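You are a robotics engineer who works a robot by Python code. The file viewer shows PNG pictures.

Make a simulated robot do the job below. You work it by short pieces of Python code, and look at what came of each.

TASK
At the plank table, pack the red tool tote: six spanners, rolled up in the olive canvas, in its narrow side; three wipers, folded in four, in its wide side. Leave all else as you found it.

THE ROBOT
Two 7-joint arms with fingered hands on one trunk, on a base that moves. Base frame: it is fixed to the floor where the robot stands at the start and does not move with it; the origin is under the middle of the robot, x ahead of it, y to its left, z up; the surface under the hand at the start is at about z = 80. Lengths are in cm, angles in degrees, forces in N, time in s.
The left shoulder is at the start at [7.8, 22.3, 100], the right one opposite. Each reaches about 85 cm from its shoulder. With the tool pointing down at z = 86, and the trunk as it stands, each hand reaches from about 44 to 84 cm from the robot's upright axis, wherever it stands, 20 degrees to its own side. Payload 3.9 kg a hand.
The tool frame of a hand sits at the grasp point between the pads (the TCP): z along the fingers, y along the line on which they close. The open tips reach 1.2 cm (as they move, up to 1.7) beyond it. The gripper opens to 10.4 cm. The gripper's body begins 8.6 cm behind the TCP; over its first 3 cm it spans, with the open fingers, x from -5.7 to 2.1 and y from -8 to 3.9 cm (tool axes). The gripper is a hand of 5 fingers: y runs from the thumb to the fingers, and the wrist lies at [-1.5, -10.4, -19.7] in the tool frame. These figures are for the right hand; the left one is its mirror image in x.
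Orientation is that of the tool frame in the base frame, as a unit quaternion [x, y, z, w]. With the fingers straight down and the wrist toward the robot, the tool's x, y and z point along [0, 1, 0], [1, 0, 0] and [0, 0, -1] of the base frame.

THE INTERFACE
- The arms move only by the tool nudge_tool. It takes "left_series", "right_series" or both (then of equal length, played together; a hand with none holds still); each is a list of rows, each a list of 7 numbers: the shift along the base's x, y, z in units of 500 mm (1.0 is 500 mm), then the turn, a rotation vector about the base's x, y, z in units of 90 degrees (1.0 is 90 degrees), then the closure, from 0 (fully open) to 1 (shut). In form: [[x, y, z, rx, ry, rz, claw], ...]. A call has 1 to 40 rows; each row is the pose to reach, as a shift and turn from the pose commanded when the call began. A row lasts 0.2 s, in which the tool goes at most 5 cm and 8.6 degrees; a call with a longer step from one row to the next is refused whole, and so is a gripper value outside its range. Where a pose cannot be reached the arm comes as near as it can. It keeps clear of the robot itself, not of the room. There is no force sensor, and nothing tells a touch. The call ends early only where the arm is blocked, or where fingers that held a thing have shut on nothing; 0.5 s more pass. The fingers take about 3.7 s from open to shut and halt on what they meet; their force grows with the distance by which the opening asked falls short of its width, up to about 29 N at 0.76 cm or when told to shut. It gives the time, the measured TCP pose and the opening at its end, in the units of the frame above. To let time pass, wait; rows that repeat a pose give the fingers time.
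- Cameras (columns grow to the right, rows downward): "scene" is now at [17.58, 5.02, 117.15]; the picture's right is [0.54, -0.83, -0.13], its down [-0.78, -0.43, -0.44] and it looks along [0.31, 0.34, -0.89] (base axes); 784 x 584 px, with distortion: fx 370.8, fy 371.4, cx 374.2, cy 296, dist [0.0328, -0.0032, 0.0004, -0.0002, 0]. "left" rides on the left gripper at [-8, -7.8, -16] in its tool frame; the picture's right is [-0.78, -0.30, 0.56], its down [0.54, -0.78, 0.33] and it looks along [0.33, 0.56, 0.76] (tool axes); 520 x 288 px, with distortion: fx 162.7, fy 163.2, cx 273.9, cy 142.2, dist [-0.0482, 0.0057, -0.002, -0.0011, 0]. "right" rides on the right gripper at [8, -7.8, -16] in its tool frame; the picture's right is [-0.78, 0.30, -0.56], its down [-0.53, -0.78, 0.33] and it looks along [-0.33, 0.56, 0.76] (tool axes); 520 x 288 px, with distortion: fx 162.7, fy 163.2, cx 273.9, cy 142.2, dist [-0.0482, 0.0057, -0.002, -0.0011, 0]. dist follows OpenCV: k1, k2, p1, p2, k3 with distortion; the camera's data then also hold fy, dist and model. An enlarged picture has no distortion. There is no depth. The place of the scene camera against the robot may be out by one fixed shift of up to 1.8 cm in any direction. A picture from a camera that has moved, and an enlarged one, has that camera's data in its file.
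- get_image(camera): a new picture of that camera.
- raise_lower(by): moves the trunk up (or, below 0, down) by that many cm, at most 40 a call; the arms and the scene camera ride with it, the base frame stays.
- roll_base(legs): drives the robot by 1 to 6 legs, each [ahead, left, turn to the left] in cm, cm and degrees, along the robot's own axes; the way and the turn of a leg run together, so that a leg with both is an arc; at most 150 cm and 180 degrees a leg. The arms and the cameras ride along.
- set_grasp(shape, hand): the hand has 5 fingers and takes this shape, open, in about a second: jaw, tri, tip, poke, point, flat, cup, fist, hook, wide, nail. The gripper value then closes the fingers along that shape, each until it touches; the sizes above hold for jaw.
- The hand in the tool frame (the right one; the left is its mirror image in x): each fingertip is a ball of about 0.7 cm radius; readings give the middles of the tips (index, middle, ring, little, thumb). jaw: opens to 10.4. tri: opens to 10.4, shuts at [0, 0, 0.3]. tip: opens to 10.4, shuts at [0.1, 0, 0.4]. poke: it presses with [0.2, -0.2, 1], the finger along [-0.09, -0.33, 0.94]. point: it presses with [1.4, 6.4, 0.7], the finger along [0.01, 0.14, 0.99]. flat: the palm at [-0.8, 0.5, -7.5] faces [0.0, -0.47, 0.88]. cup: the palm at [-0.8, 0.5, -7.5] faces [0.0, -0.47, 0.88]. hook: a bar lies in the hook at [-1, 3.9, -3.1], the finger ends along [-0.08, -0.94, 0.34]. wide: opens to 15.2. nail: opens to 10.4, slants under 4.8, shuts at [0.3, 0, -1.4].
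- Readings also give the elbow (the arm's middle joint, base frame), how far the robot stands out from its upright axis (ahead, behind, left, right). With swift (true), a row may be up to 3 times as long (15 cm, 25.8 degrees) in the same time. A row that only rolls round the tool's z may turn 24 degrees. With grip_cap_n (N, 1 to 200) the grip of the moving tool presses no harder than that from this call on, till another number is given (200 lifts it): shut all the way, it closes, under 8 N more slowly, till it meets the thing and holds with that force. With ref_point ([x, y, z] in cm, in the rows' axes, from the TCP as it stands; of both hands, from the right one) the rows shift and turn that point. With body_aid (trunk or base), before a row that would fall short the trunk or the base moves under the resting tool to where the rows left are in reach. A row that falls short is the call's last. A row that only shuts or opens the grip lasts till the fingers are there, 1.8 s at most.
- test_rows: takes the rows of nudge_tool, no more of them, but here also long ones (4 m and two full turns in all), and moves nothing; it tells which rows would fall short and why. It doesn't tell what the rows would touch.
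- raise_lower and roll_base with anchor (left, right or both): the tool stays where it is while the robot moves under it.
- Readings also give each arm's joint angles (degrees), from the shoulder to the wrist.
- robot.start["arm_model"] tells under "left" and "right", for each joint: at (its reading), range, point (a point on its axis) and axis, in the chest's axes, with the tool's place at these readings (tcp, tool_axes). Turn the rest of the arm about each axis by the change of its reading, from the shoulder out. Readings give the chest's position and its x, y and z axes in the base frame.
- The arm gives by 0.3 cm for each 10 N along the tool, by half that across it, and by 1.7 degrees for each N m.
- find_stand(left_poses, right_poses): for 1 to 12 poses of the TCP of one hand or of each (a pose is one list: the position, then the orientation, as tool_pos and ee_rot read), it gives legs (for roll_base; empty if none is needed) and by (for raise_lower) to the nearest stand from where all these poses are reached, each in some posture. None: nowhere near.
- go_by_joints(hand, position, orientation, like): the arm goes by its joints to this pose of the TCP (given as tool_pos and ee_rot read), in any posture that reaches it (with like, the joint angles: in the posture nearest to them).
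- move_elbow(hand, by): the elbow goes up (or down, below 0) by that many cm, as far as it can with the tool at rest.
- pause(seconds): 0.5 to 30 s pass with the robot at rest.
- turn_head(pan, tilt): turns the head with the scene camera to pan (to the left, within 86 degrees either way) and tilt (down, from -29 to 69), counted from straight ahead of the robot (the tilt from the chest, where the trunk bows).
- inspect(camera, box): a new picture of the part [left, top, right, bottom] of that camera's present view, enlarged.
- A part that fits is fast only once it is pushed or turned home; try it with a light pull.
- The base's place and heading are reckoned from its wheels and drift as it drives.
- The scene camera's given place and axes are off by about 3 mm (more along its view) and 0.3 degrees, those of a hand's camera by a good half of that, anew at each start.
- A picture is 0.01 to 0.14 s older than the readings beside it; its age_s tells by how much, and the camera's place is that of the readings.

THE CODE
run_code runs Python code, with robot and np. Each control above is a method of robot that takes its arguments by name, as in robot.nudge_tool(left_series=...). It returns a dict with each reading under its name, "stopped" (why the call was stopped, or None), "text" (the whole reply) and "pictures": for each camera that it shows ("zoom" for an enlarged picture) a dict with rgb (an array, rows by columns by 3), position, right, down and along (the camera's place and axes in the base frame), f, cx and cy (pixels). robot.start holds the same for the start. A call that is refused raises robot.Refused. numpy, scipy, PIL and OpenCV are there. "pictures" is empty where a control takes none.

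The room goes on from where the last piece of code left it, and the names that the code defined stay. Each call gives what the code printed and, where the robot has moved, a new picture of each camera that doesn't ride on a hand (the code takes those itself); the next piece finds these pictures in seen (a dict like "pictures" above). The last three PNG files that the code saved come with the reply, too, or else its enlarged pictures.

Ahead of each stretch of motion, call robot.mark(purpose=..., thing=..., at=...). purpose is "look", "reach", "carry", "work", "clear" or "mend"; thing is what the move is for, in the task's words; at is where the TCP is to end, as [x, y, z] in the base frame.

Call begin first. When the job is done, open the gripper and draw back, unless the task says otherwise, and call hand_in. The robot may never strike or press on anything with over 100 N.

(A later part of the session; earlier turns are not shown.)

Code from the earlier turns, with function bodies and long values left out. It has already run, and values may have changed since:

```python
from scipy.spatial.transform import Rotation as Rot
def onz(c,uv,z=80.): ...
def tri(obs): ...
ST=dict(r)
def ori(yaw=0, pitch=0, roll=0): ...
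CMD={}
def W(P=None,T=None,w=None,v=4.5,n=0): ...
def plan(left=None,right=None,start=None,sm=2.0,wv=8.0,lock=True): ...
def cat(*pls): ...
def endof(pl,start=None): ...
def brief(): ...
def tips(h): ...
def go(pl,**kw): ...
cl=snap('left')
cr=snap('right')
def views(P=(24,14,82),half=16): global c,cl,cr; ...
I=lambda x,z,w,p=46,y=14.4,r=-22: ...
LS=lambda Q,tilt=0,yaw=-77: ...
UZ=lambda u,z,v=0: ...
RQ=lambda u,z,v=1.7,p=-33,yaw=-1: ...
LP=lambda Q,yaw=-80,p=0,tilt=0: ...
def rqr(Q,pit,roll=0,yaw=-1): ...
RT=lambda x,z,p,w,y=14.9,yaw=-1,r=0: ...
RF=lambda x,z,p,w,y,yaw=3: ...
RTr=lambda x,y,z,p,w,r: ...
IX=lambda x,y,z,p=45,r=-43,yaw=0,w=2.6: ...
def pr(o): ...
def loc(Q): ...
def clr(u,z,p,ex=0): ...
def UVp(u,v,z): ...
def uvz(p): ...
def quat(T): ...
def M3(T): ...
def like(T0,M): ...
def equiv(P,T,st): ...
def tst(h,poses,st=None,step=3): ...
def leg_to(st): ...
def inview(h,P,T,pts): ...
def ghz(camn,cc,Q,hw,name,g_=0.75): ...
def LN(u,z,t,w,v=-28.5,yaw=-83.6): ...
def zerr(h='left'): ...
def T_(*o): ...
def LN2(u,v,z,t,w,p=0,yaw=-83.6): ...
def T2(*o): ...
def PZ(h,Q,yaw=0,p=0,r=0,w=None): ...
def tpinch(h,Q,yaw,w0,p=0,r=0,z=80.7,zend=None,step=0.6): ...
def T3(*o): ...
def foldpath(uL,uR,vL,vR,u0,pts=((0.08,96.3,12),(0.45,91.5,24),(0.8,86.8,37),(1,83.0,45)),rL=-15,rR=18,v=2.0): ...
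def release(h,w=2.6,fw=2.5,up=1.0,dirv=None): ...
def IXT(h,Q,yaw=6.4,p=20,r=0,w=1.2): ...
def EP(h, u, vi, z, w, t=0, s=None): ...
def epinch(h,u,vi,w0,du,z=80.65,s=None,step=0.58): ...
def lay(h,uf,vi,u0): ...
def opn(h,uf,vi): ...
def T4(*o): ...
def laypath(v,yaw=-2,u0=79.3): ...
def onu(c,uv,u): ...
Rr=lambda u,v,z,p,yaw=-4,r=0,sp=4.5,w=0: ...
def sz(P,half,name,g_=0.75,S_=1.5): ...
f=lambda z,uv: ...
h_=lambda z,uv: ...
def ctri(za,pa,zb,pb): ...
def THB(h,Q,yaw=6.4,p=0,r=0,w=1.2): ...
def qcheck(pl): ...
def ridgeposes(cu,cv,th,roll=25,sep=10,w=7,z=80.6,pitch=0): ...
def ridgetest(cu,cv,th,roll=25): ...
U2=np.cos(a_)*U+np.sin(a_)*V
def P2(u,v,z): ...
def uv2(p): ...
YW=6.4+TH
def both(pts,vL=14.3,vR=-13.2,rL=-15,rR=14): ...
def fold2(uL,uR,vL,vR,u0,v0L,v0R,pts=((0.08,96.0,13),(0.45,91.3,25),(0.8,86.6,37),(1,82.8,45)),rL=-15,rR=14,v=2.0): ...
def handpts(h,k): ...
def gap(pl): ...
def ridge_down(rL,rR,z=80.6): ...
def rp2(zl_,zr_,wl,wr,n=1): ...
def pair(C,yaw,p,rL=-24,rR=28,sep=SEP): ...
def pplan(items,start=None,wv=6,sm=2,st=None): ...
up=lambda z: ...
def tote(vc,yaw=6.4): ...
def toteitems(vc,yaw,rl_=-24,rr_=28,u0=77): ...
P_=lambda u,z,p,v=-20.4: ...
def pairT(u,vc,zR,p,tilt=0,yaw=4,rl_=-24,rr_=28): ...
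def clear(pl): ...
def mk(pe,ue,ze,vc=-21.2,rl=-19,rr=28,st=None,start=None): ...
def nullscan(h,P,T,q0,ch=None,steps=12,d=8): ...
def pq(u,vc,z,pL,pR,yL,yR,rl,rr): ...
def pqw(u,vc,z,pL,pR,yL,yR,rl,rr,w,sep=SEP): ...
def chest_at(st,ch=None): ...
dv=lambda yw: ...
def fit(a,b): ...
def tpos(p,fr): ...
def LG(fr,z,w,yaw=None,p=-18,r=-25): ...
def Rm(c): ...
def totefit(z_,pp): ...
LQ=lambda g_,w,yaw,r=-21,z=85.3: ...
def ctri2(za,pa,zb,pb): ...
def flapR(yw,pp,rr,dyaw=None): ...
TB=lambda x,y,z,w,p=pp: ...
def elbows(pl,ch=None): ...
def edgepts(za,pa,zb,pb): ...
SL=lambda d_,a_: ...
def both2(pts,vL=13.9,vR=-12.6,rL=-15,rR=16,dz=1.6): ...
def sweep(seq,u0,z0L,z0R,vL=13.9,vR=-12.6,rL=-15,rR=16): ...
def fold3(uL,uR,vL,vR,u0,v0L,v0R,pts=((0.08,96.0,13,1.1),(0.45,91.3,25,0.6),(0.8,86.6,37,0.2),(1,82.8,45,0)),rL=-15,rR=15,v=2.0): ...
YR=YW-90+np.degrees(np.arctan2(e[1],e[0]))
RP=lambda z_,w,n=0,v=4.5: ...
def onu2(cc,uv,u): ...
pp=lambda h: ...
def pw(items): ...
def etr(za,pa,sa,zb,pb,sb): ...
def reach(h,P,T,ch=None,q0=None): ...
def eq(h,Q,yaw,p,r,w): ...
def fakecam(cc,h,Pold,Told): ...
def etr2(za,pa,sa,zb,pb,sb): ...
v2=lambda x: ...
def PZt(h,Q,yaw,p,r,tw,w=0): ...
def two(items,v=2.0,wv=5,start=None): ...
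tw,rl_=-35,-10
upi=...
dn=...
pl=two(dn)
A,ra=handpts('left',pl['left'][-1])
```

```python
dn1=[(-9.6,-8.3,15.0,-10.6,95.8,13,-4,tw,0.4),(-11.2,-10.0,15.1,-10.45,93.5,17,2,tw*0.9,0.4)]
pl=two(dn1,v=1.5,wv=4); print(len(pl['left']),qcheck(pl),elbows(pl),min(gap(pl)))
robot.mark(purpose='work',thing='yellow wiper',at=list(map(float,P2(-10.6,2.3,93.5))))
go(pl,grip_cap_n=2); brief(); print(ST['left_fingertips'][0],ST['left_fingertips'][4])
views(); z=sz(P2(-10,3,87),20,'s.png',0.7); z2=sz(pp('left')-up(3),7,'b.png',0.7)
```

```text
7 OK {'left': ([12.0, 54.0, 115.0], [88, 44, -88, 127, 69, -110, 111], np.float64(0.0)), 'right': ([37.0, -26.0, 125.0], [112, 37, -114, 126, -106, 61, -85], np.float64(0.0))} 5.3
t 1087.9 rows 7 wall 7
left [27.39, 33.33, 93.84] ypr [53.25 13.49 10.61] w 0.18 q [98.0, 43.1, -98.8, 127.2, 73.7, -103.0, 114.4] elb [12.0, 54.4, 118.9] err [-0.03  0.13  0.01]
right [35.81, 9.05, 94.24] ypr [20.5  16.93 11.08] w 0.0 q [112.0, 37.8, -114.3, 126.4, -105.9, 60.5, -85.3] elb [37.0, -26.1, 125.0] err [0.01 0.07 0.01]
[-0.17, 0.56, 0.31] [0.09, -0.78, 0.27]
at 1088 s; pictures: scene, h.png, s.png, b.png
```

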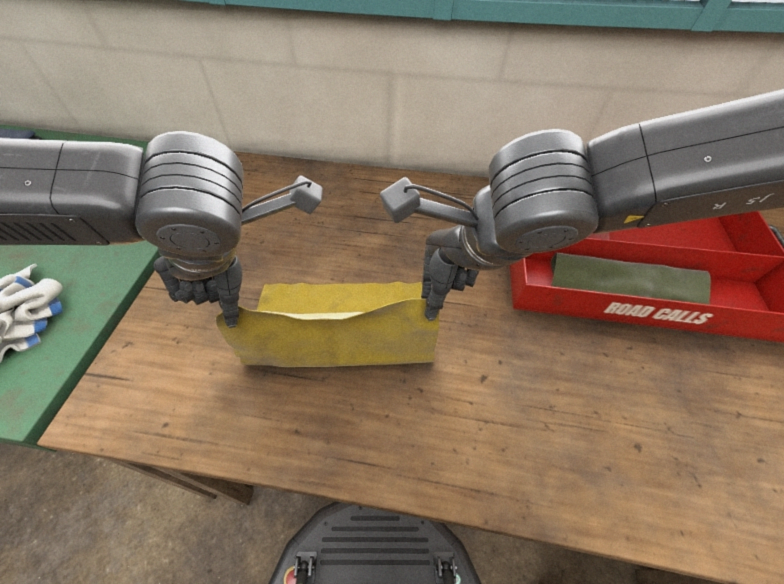

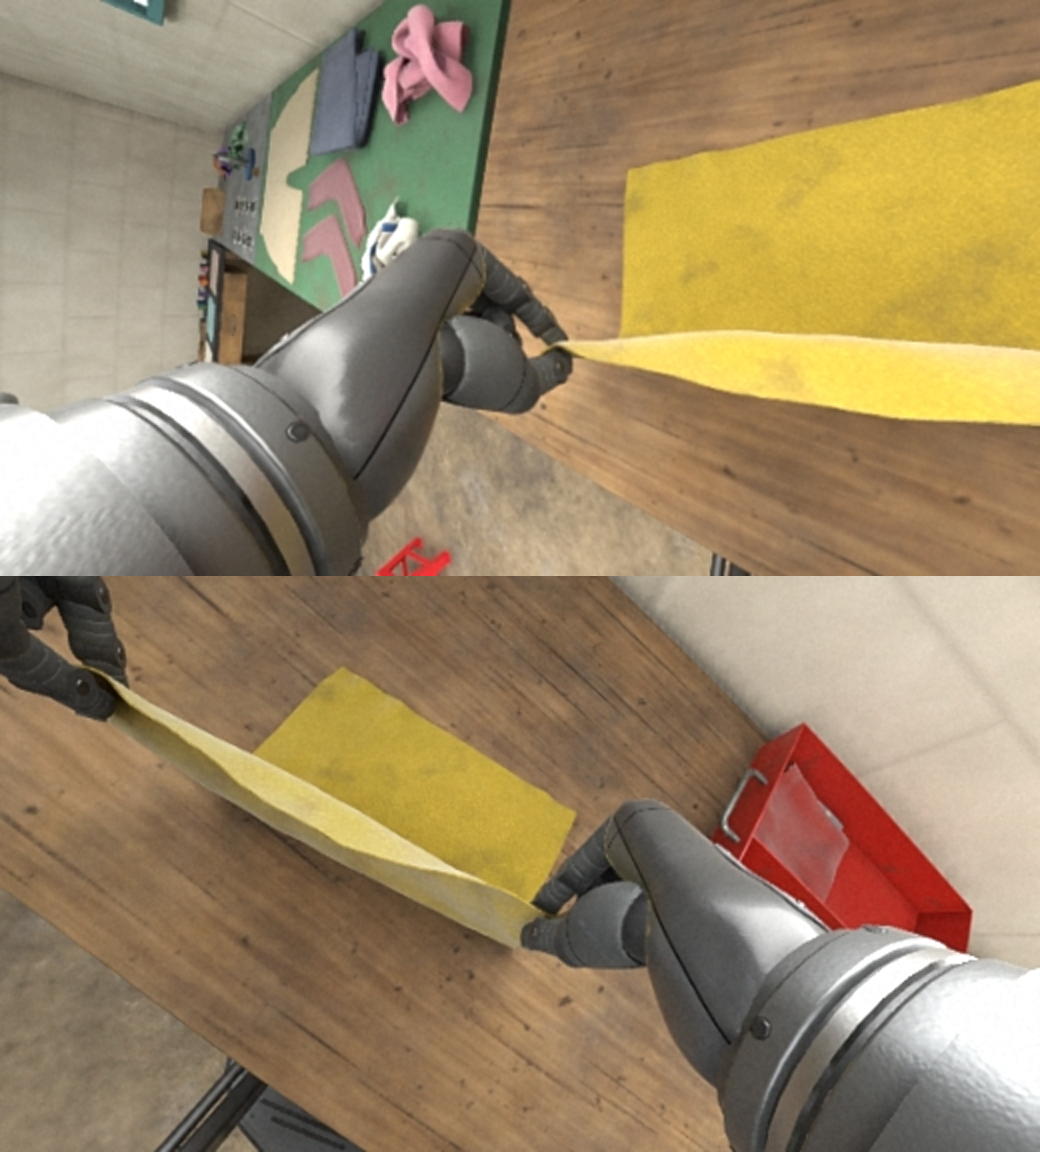

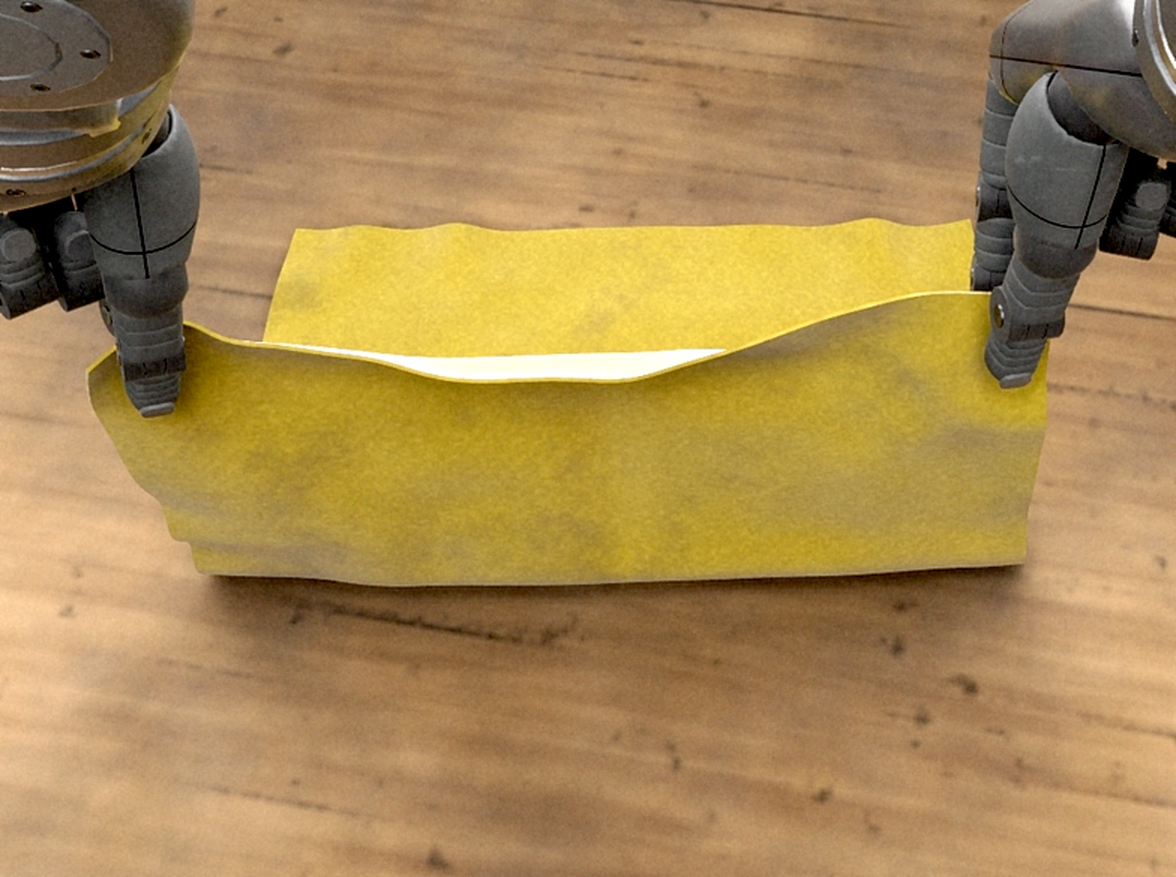

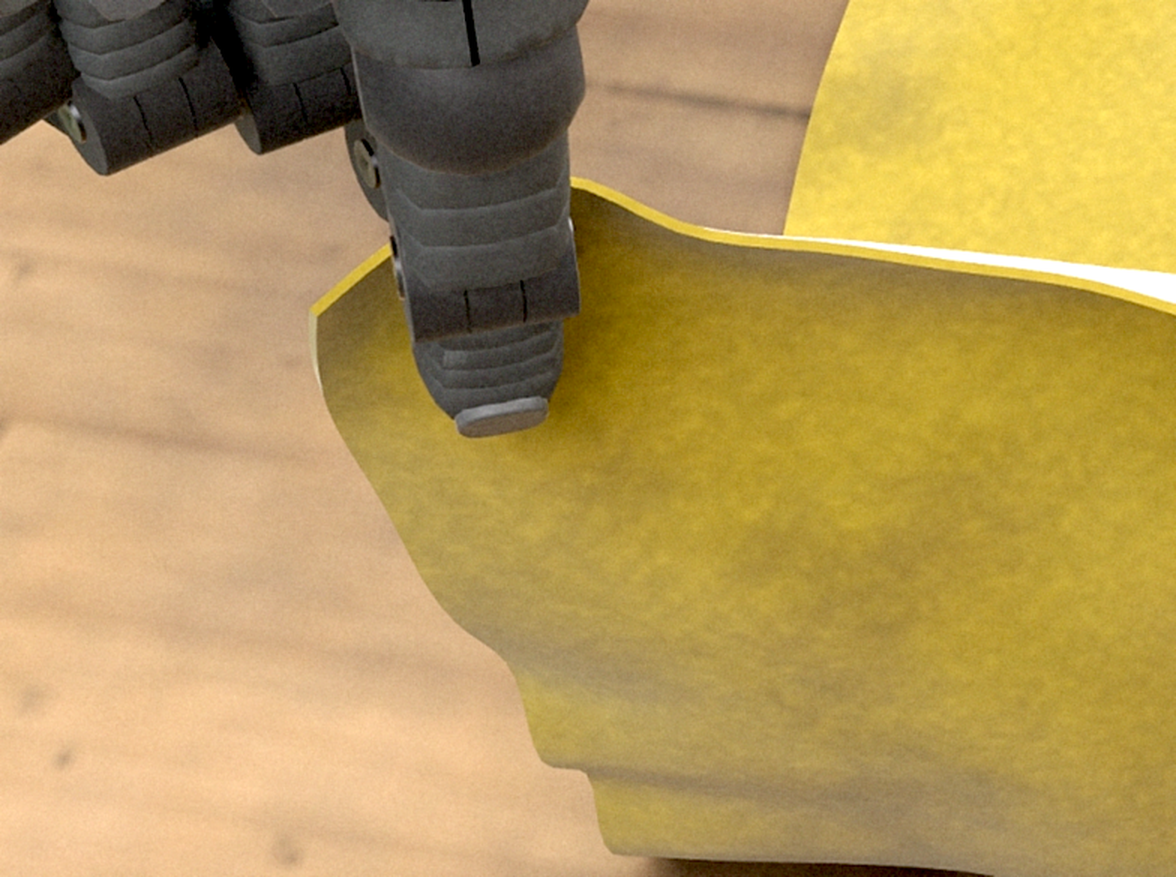

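```python
FL=uv2(onz(z,(295/1.5,229/1.5),80)); FR=uv2(onz(z,(970/1.5,220/1.5),80.2)); print(FL,FR)
print('FL',uv2(onz(cl,(628/2,169/2),80)),uv2(onz(cr,(345/2,92/2),80)),'FR',uv2(onz(cr,(575/2,235/2),80.2)))
```

```text
[ 4.35 17.19 80.  ] [  4.88 -11.56  80.2 ]
FL [ 4.25 17.07 80.  ] [ 4.38 16.87 80.  ] FR [  4.99 -11.54  80.2 ]
at 1088 s; pictures: none, as the robot has not moved
```

```python
dn=[(-7.3,-6.2,15.2,-10.3,92.4,25,-1,-22,0.3),(-3.5,-2.5,15.2,-10.3,89.8,33,-4,-14,0.2),(-0.7,0.25,15.15,-10.3,86.4,40,-6,-9,0.1),(0.7,1.65,15.0,-10.4,82.8,45,-7,-6,0)]
pl=two(dn,v=2.0,wv=5); print(len(pl['left']),qcheck(pl),elbows(pl),min(gap(pl)))
robot.mark(purpose='work',thing='yellow wiper',at=list(map(float,P2(1.2,2.3,82.8))))
go(pl,grip_cap_n=3); brief()
views(); z=sz(P2(-3,2,81),20,'s.png',0.7)
```

```text
12 OK {'left': ([16.0, 51.0, 111.0], [82, 33, -95, 72, 92, -81, 50], np.float64(0.0)), 'right': ([40.0, -15.0, 114.0], [90, 18, -111, 64, -70, 69, -135], np.float64(0.0))} 5.3
t 1091.2 rows 12 wall 12
left [38.92, 36.71, 82.98] ypr [29.3  45.33 -0.83] w 0.2 q [81.6, 34.1, -94.4, 72.8, 91.3, -81.9, 51.4] elb [15.7, 51.0, 111.3] err [-0.06  0.14 -0.07]
right [47.08, 12.5, 83.08] ypr [20.63 44.77 11.06] w 0.0 q [89.2, 18.8, -109.4, 65.4, -72.1, 69.8, -134.4] elb [39.7, -14.9, 114.3] err [-0.02  0.13  0.04]
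at 1091 s; pictures: scene, h.png, s.png
```

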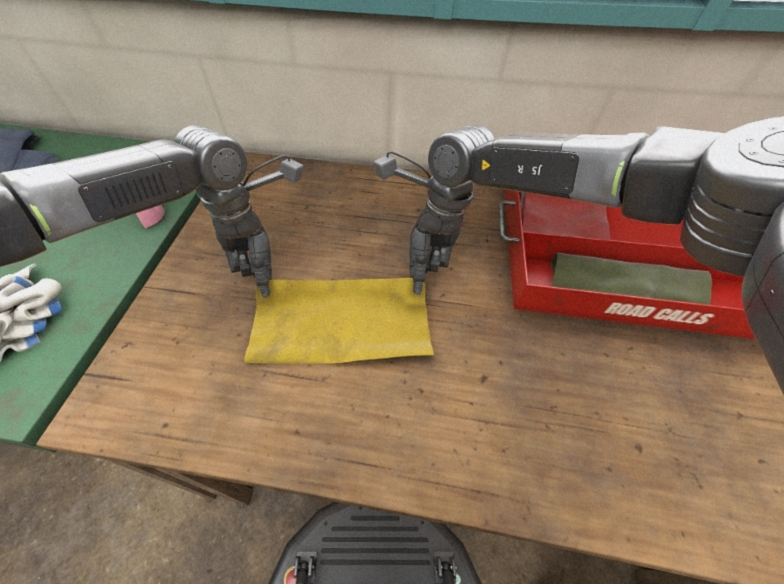

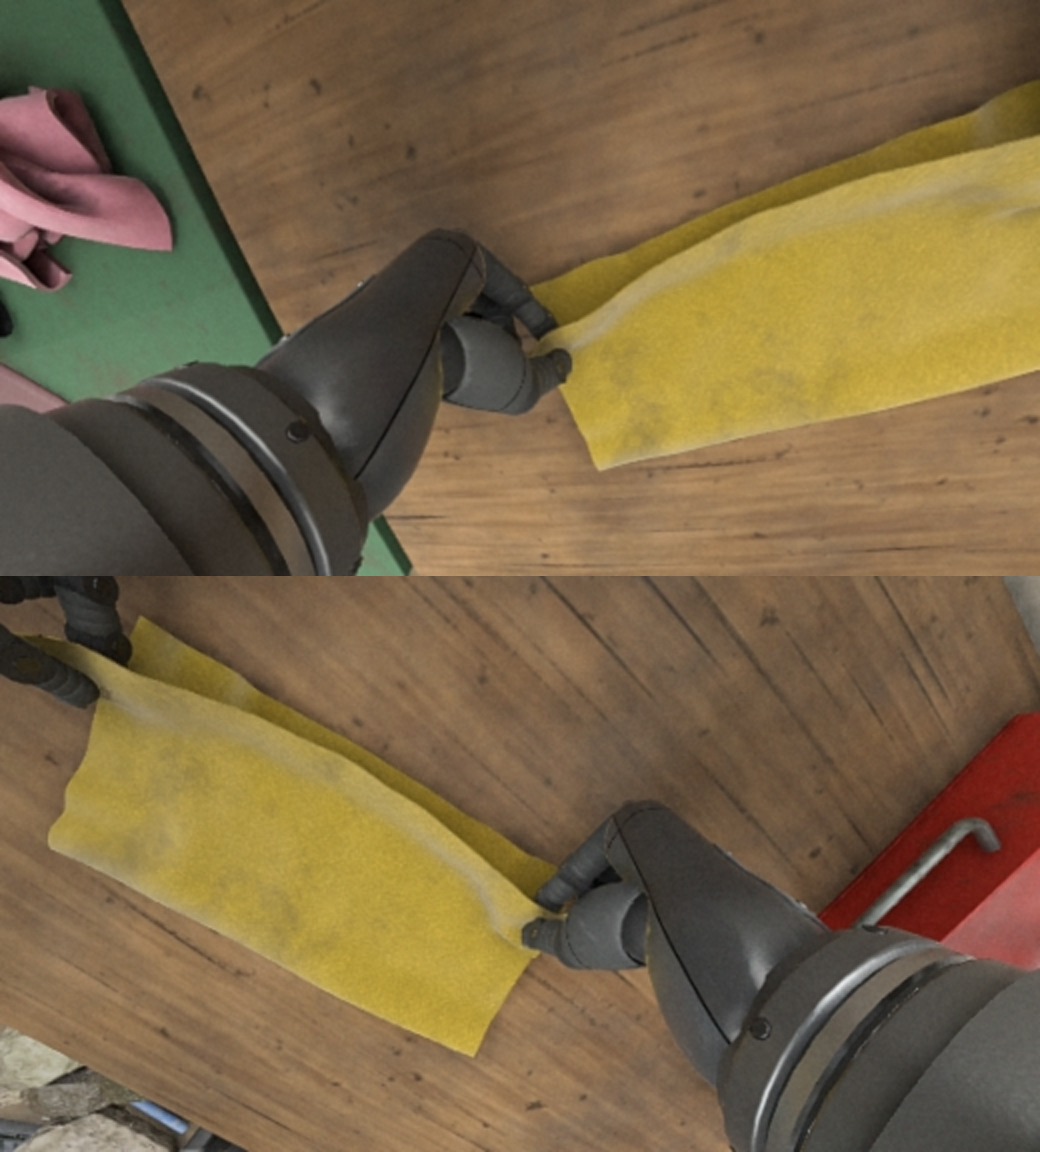

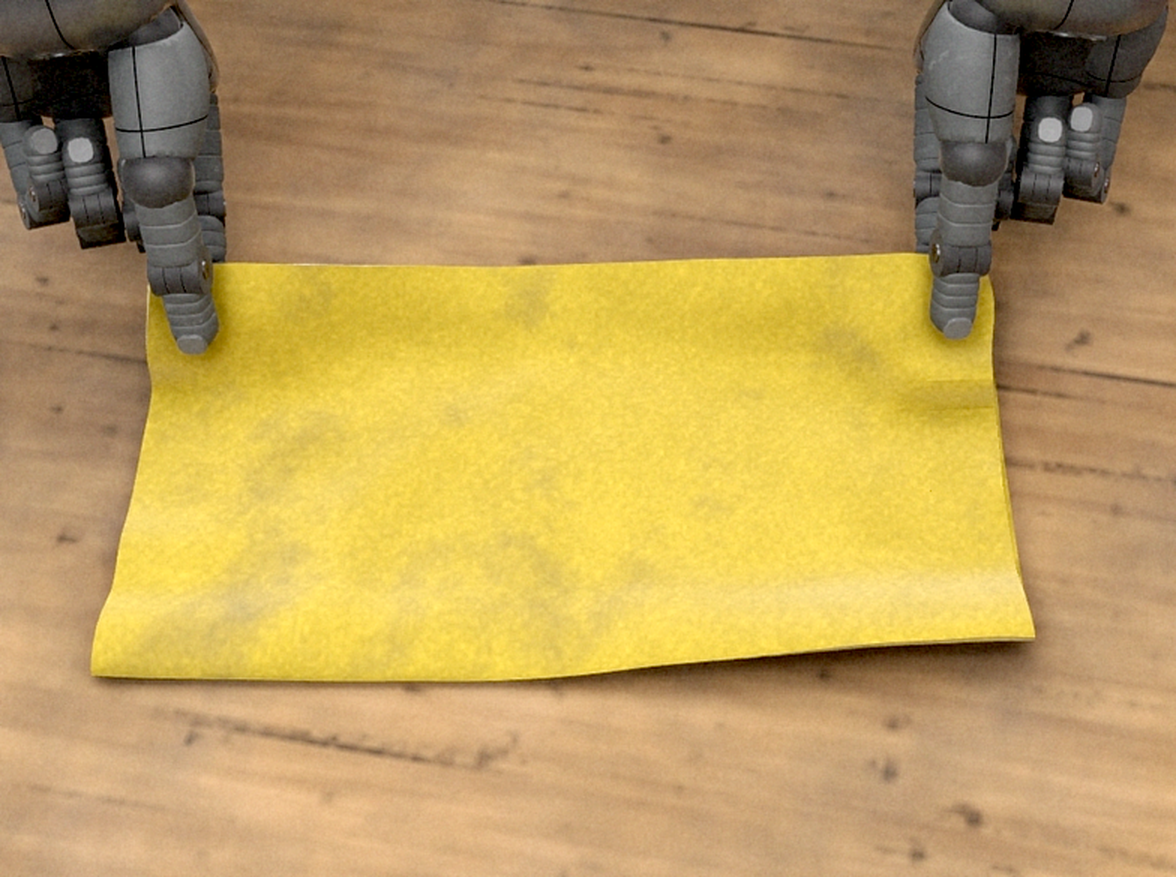

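```python
pl0=two([(1.45,2.4,15.0,-10.4,82.6,45,-7,-6,0)],v=0.8)
e0=endof(pl0); sv={h:list(CMD[h]) for h in CMD}
for h in CMD: CMD[h]=list(e0[h])
Lr=release('left',dirv=U2); Rr=release('right',dirv=U2)
pl1=plan(left=Lr,right=Rr,wv=5)
for h in CMD: CMD[h]=sv[h]
pl=cat(pl0,pl1); print(len(pl['left']),qcheck(pl),elbows(pl),min(gap(pl)))
print(min(float((handpts(h,k)[0][:,2]-handpts(h,k)[1]).min()) for h in pl for k in pl[h]))
robot.mark(purpose='clear',thing='yellow wiper',at=list(map(float,P2(6,2.3,88))))
go(pl); brief()
views(); z=sz(P2(-3,2,81),20,'s.png',0.7)
```

```text
14 OK {'left': ([16.0, 50.0, 111.0], [87, 28, -92, 60, 94, -88, 45], np.float64(0.0)), 'right': ([40.0, -14.0, 114.0], [92, 14, -107, 52, -68, 78, -142], np.float64(0.0))} 8.0
81.26253273982465
t 1095.3 rows 14 wall 16
left [42.96, 37.73, 88.44] ypr [29.15 45.16 -0.93] w 2.37 q [86.9, 28.6, -93.0, 61.5, 94.6, -87.9, 45.6] elb [18.3, 48.9, 113.8] err [-0.05  0.11 -0.01]
right [51.1, 13.56, 88.48] ypr [20.42 44.79 10.98] w 2.68 q [92.8, 14.1, -107.7, 53.0, -67.4, 77.4, -141.6] elb [39.6, -12.2, 116.4] err [0.01 0.06 0.04]
at 1095 s; pictures: scene, h.png, s.png
```

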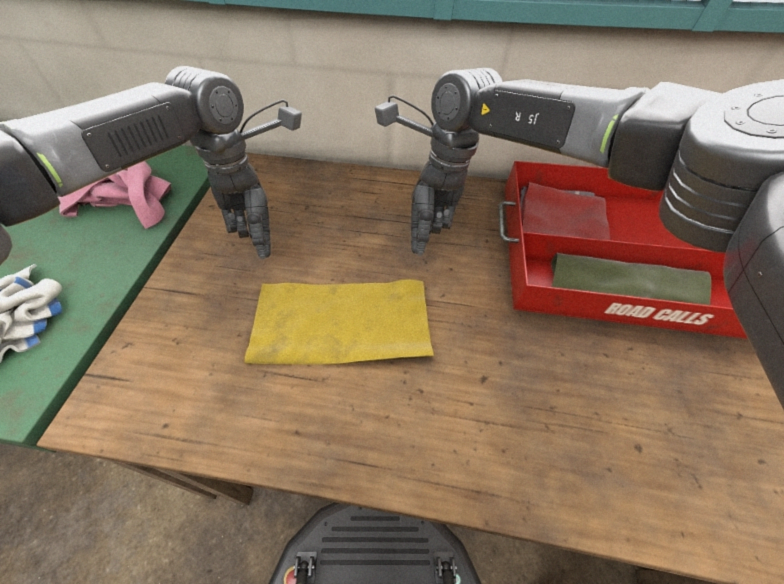

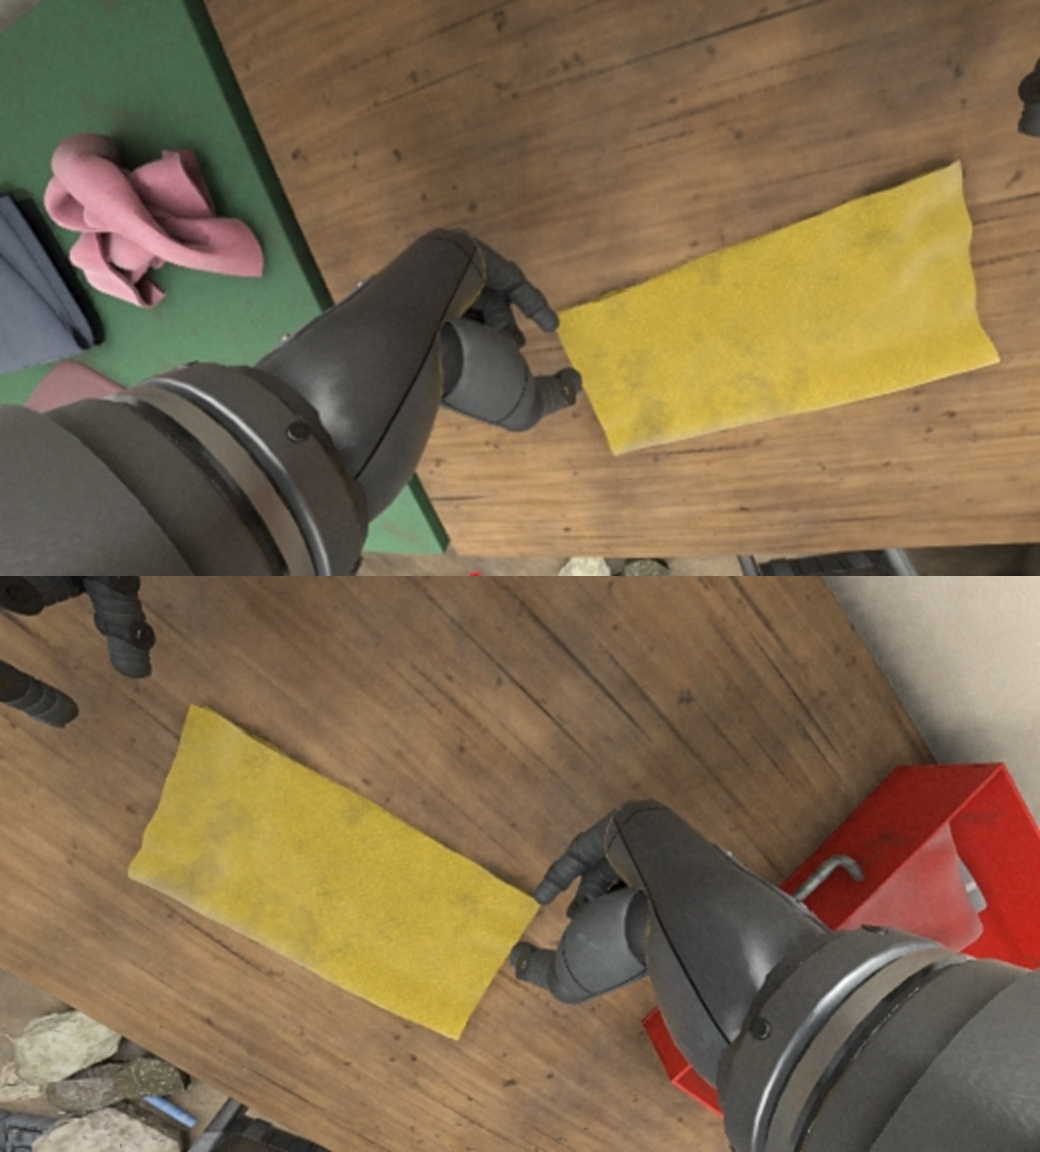

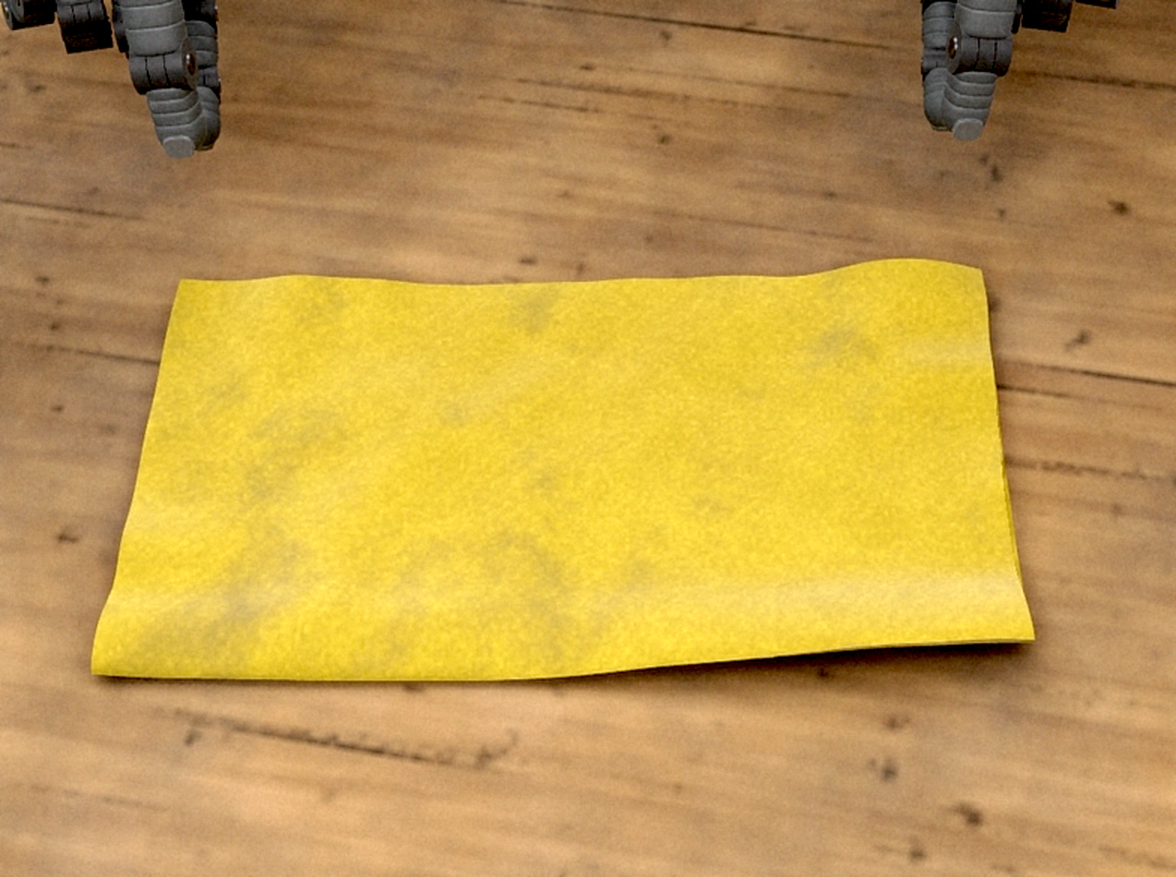

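```python
cs={}
for nm,o in dict(FL=[f(z,(181,280)),h_(cr,(192,129))],FR=[f(z,(981,269)),h_(cl,(959,161))],NL=[f(z,(92,675)),h_(cl,(616,455)),h_(cr,(129,300))],NR=[f(z,(1035,640)),h_(cl,(999,361)),h_(cr,(459,463))]).items():
    P,e=tri(o); cs[nm]=P; print(nm,uv2(P),np.round(e,2))
mn=(cs['NL']+cs['NR'])/2; mf=(cs['FL']+cs['FR'])/2; print(uv2(mn),uv2(mf),np.degrees(np.arctan2(*(mf-mn)[[1,0]])))
for nm,o in dict(NM=[f(z,(560,678))]).items(): print(uv2(onz(o[0][0],o[0][1],80.3)))
for du in (-8.3,-5):
  for yw,rl in ((YR+1,28),(YR+8,28),(YR+1,34)):
    R=[W(*PZ('right',P2(0,-4,92),-30,15,22,6)),W(*PZ('right',P2(du,2.5,85),yw,0,rl,7)),W(*PZ('right',P2(du,2.5,80.8),yw,0,rl,7))]
    pl=plan(right=R); print(du,yw,rl,elbows(pl),qcheck(pl))
```

```text
FL [ 3.89 17.19 80.84] [0.02 0.02]
FR [  4.69 -11.78  80.72] [0.03 0.03]
NL [-11.45  17.28  80.47] [0.05 0.12 0.14]
NR [-10.41 -12.58  81.27] [0.16 0.05 0.16]
[-10.93   2.35  80.87] [ 4.29  2.71 80.78] 17.74762900420854
[-11.4    2.53  80.3 ]
-8.3 -73.6146692996283 28 {'right': ([32.0, 6.0, 114.0], [89, -21, -123, 82, -102, 102, 26], np.float64(0.0))} OK
-8.3 -66.6146692996283 28 {'right': ([32.0, 6.0, 115.0], [92, -21, -126, 87, -103, 98, 24], np.float64(0.0))} OK
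-8.3 -73.6146692996283 34 {'right': ([32.0, 6.0, 112.0], [85, -21, -122, 83, -109, 106, 31], np.float64(0.0))} OK
-5 -73.6146692996283 28 {'right': ([32.0, 6.0, 114.0], [90, -21, -124, 76, -102, 99, 21], np.float64(0.0))} OK
-5 -66.6146692996283 28 {'right': ([32.0, 6.0, 116.0], [93, -21, -128, 82, -103, 94, 19], np.float64(0.0))} OK
-5 -73.6146692996283 34 {'right': ([32.0, 6.0, 113.0], [87, -21, -124, 78, -108, 102, 26], np.float64(0.0))} OK
at 1095 s; pictures: scene
```

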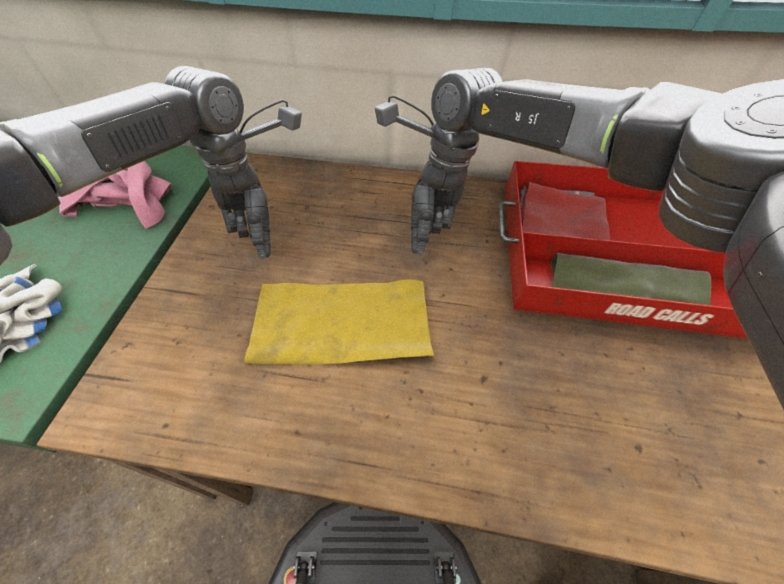

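```python
YR2=-72.6
QR=P2(-8.7,2.4,80.72)
R=[W(*PZ('right',P2(-2,-7,91),-20,20,20,5),v=3),W(*PZ('right',P2(-8.2,1.5,86),-66,2,27,7),v=3),W(*PZ('right',QR+up(1.6),YR2,0,28,7),v=1.8)]
L=[W(*PZ('left',P2(7,12,93),-10,22,-14,4),v=3),W(*PZ('left',P2(6,5,91),-62,3,-24,6),v=3),W(*PZ('left',P2(4.5,2.7,89),YR2,0,-25,6),v=1.8)]
pl=plan(left=L,right=R,wv=8)
print(len(pl['left']),qcheck(pl),elbows(pl),gap(pl),clear(pl))
```

```text
18 OK {'left': ([22.0, 42.0, 109.0], [77, 15, -74, 43, 115, -89, -55], np.float64(0.0)), 'right': ([32.0, 6.0, 115.0], [92, -21, -123, 85, -100, 101, 27], np.float64(0.0))} [7.9, 7.8, 7.8, 7.9, 8.1, 8.4, 8.8, 8.7, 8.2, 7.6, 7.3, 7.2, 7.5, 8.0, 8.5, 8.8, 9.0, 9.0] {}
at 1095 s; pictures: scene
```

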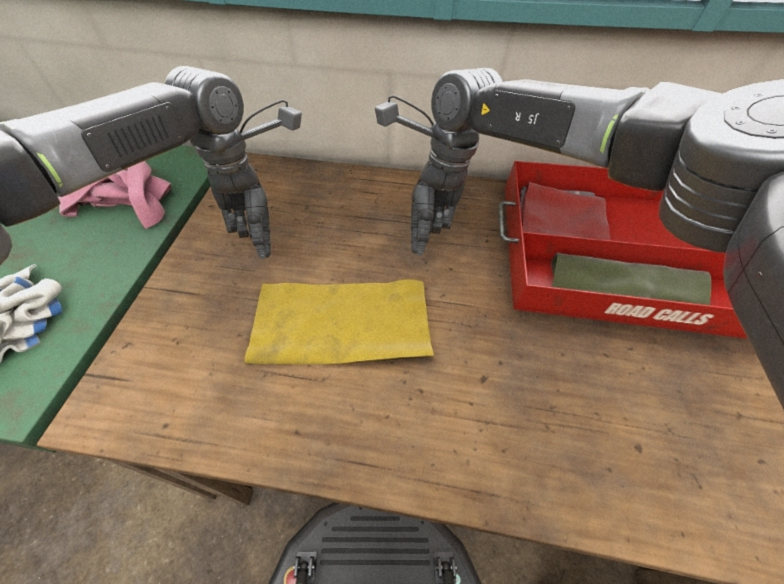

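```python
robot.mark(purpose='reach',thing='yellow wiper',at=list(map(float,QR)))
go(pl); brief(); print([uv2(t) for t in tips('right')[[0,4]]])
views()
```

```text
t 1100.0 rows 18 wall 5
left [45.97, 25.84, 89.36] ypr [-72.43  -0.09 -25.13] w 6.08 q [77.2, 14.9, -74.4, 44.0, 115.3, -88.6, -54.9] elb [21.9, 42.3, 108.9] err [-0.05  0.08  0.04]
right [33.12, 21.81, 82.67] ypr [-72.59  -0.02  27.62] w 6.85 q [79.7, -15.0, -110.7, 85.1, -115.4, 114.9, 22.1] elb [32.9, 2.9, 109.3] err [-0.03  0.16  0.04]
[array([-8.58, -1.56, 82.33]), array([-8.8 ,  6.77, 82.35])]
at 1100 s; pictures: scene, h.png
```

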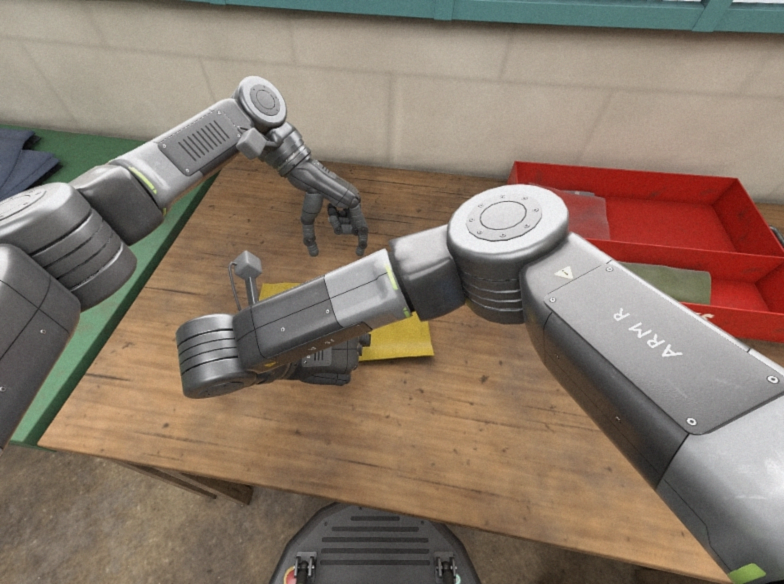

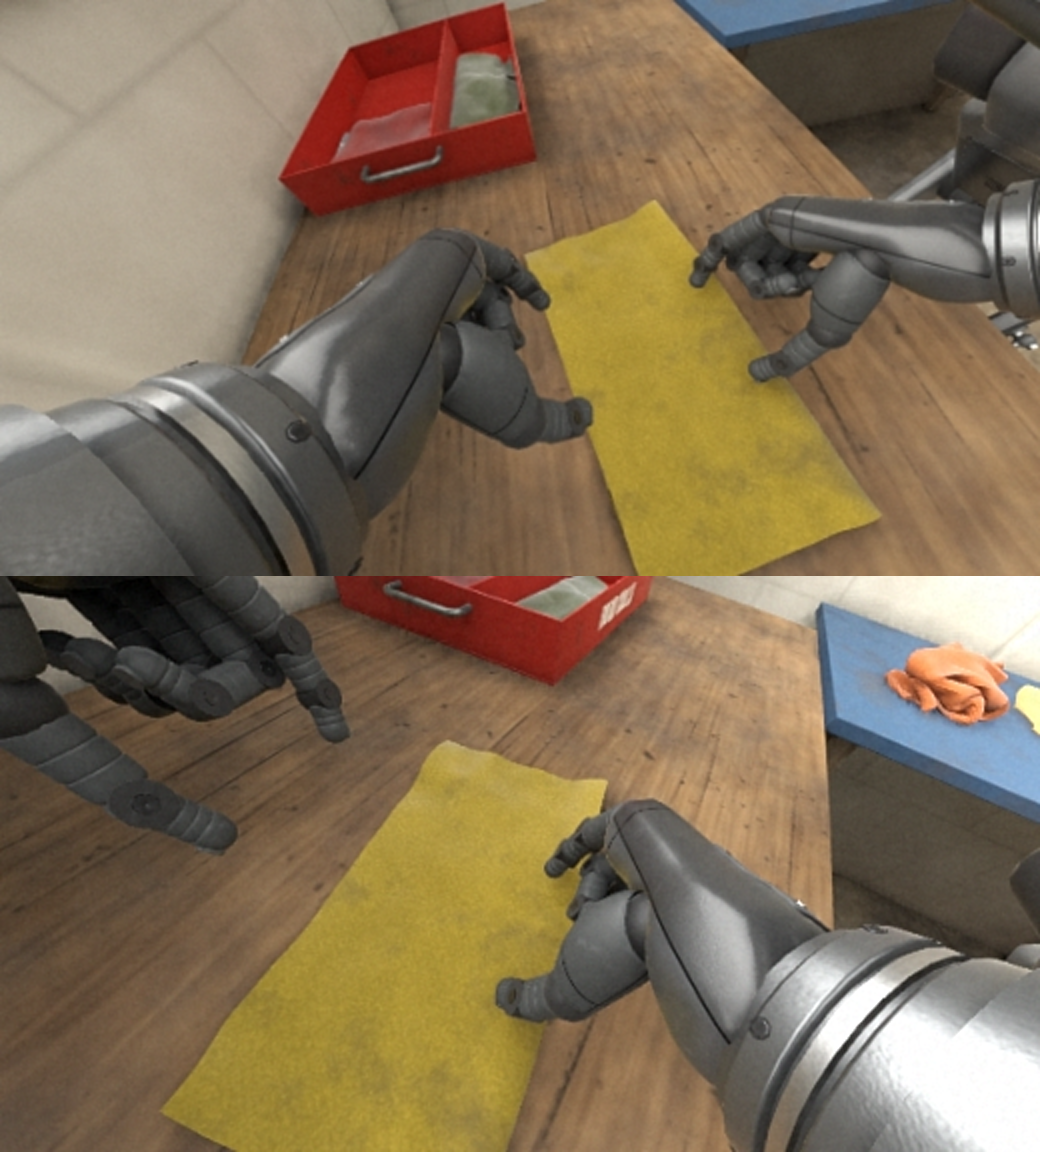

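```python
QR=P2(-8.7,2.5,80.72)
ws=tpinch('right',QR,YR2,7,p=0,r=28,z=80.72)[1:]
pl=plan(right=ws); print(len(pl['right']),qcheck(pl))
robot.mark(purpose='work',thing='yellow wiper',at=list(map(float,QR)))
go(pl,grip_cap_n=15); brief(); print([uv2(t) for t in tips('right')[[0,4]]])
views(); zl=ghz('left',cl,QR,70,'a.png',0.6)
```

```text
19 OK
t 1107.0 rows 19 wall 31
left [45.96, 25.84, 89.38] ypr [-72.43  -0.09 -25.13] w 6.08 q [77.1, 14.8, -74.5, 43.8, 115.2, -88.7, -55.0] elb [21.9, 42.3, 108.9] err [-0.06  0.08  0.06]
right [33.02, 21.9, 81.13] ypr [-72.6   -0.03  27.73] w 1.33 q [76.3, -14.9, -110.5, 83.2, -119.0, 115.1, 21.0] elb [32.4, 2.7, 107.6] err [-0.1   0.15  0.1 ]
[array([-8.58,  1.68, 80.91]), array([-8.82,  3.67, 81.01])]
at 1107 s; pictures: scene, h.png, a.png
```

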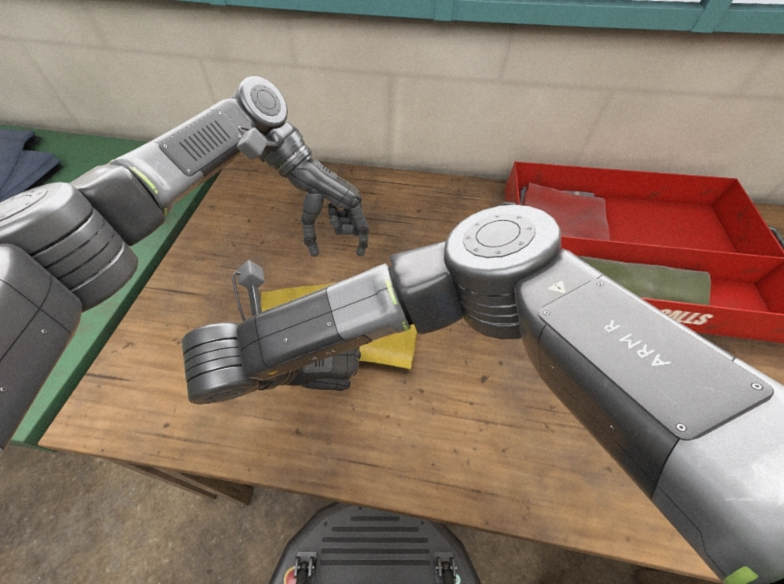

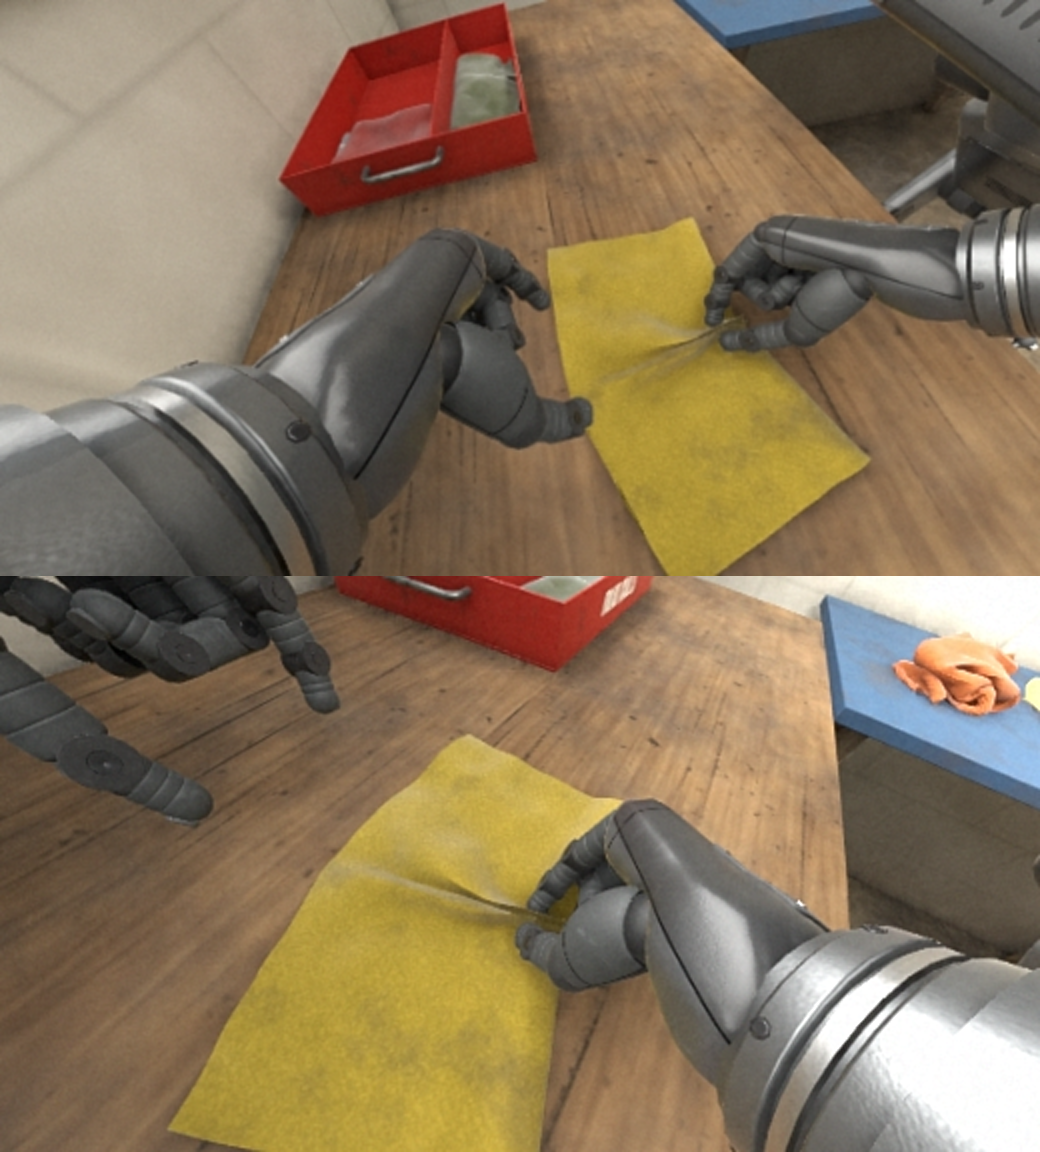

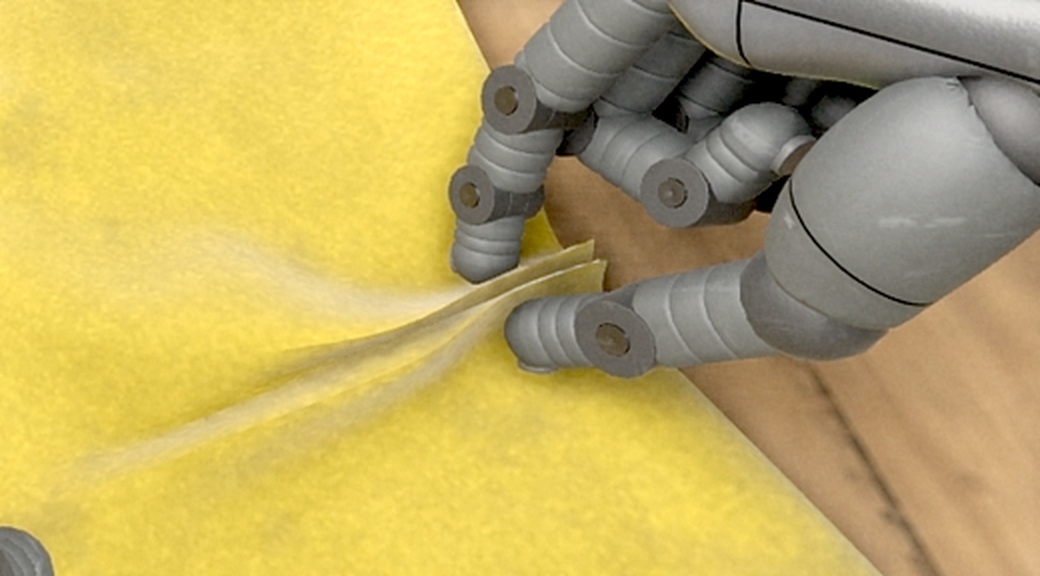

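```python
pl=plan(right=[W(*PZ('right',P2(-8.5,2.55,85.4),YR2,0,28,0),v=1.1)],left=[W(*PZ('left',P2(2.8,2.7,87),YR2,0,-25,6),v=1.1)]); print(qcheck(pl),min(gap(pl)))
go(pl); brief()
Q=P2(0,2.6,83)
views(); zl=ghz('left',cl,P2(-5,2.6,84),80,'a.png',0.6); zr=ghz('right',cr,Q,80,'b.png',0.6)
```

```text
OK 5.7
t 1108.9 rows 7 wall 8
left [44.34, 25.34, 87.36] ypr [-72.43  -0.09 -25.13] w 6.08 q [74.4, 18.1, -74.8, 51.1, 114.6, -85.4, -52.8] elb [20.6, 43.8, 107.4] err [-0.05  0.06  0.04]
right [33.3, 21.95, 85.77] ypr [-72.59  -0.02  27.62] w 1.33 q [85.2, -15.0, -109.5, 87.6, -110.1, 115.3, 22.9] elb [33.4, 3.1, 112.1] err [0.   0.1  0.06]
at 1109 s; pictures: scene, h.png, a.png, b.png
```

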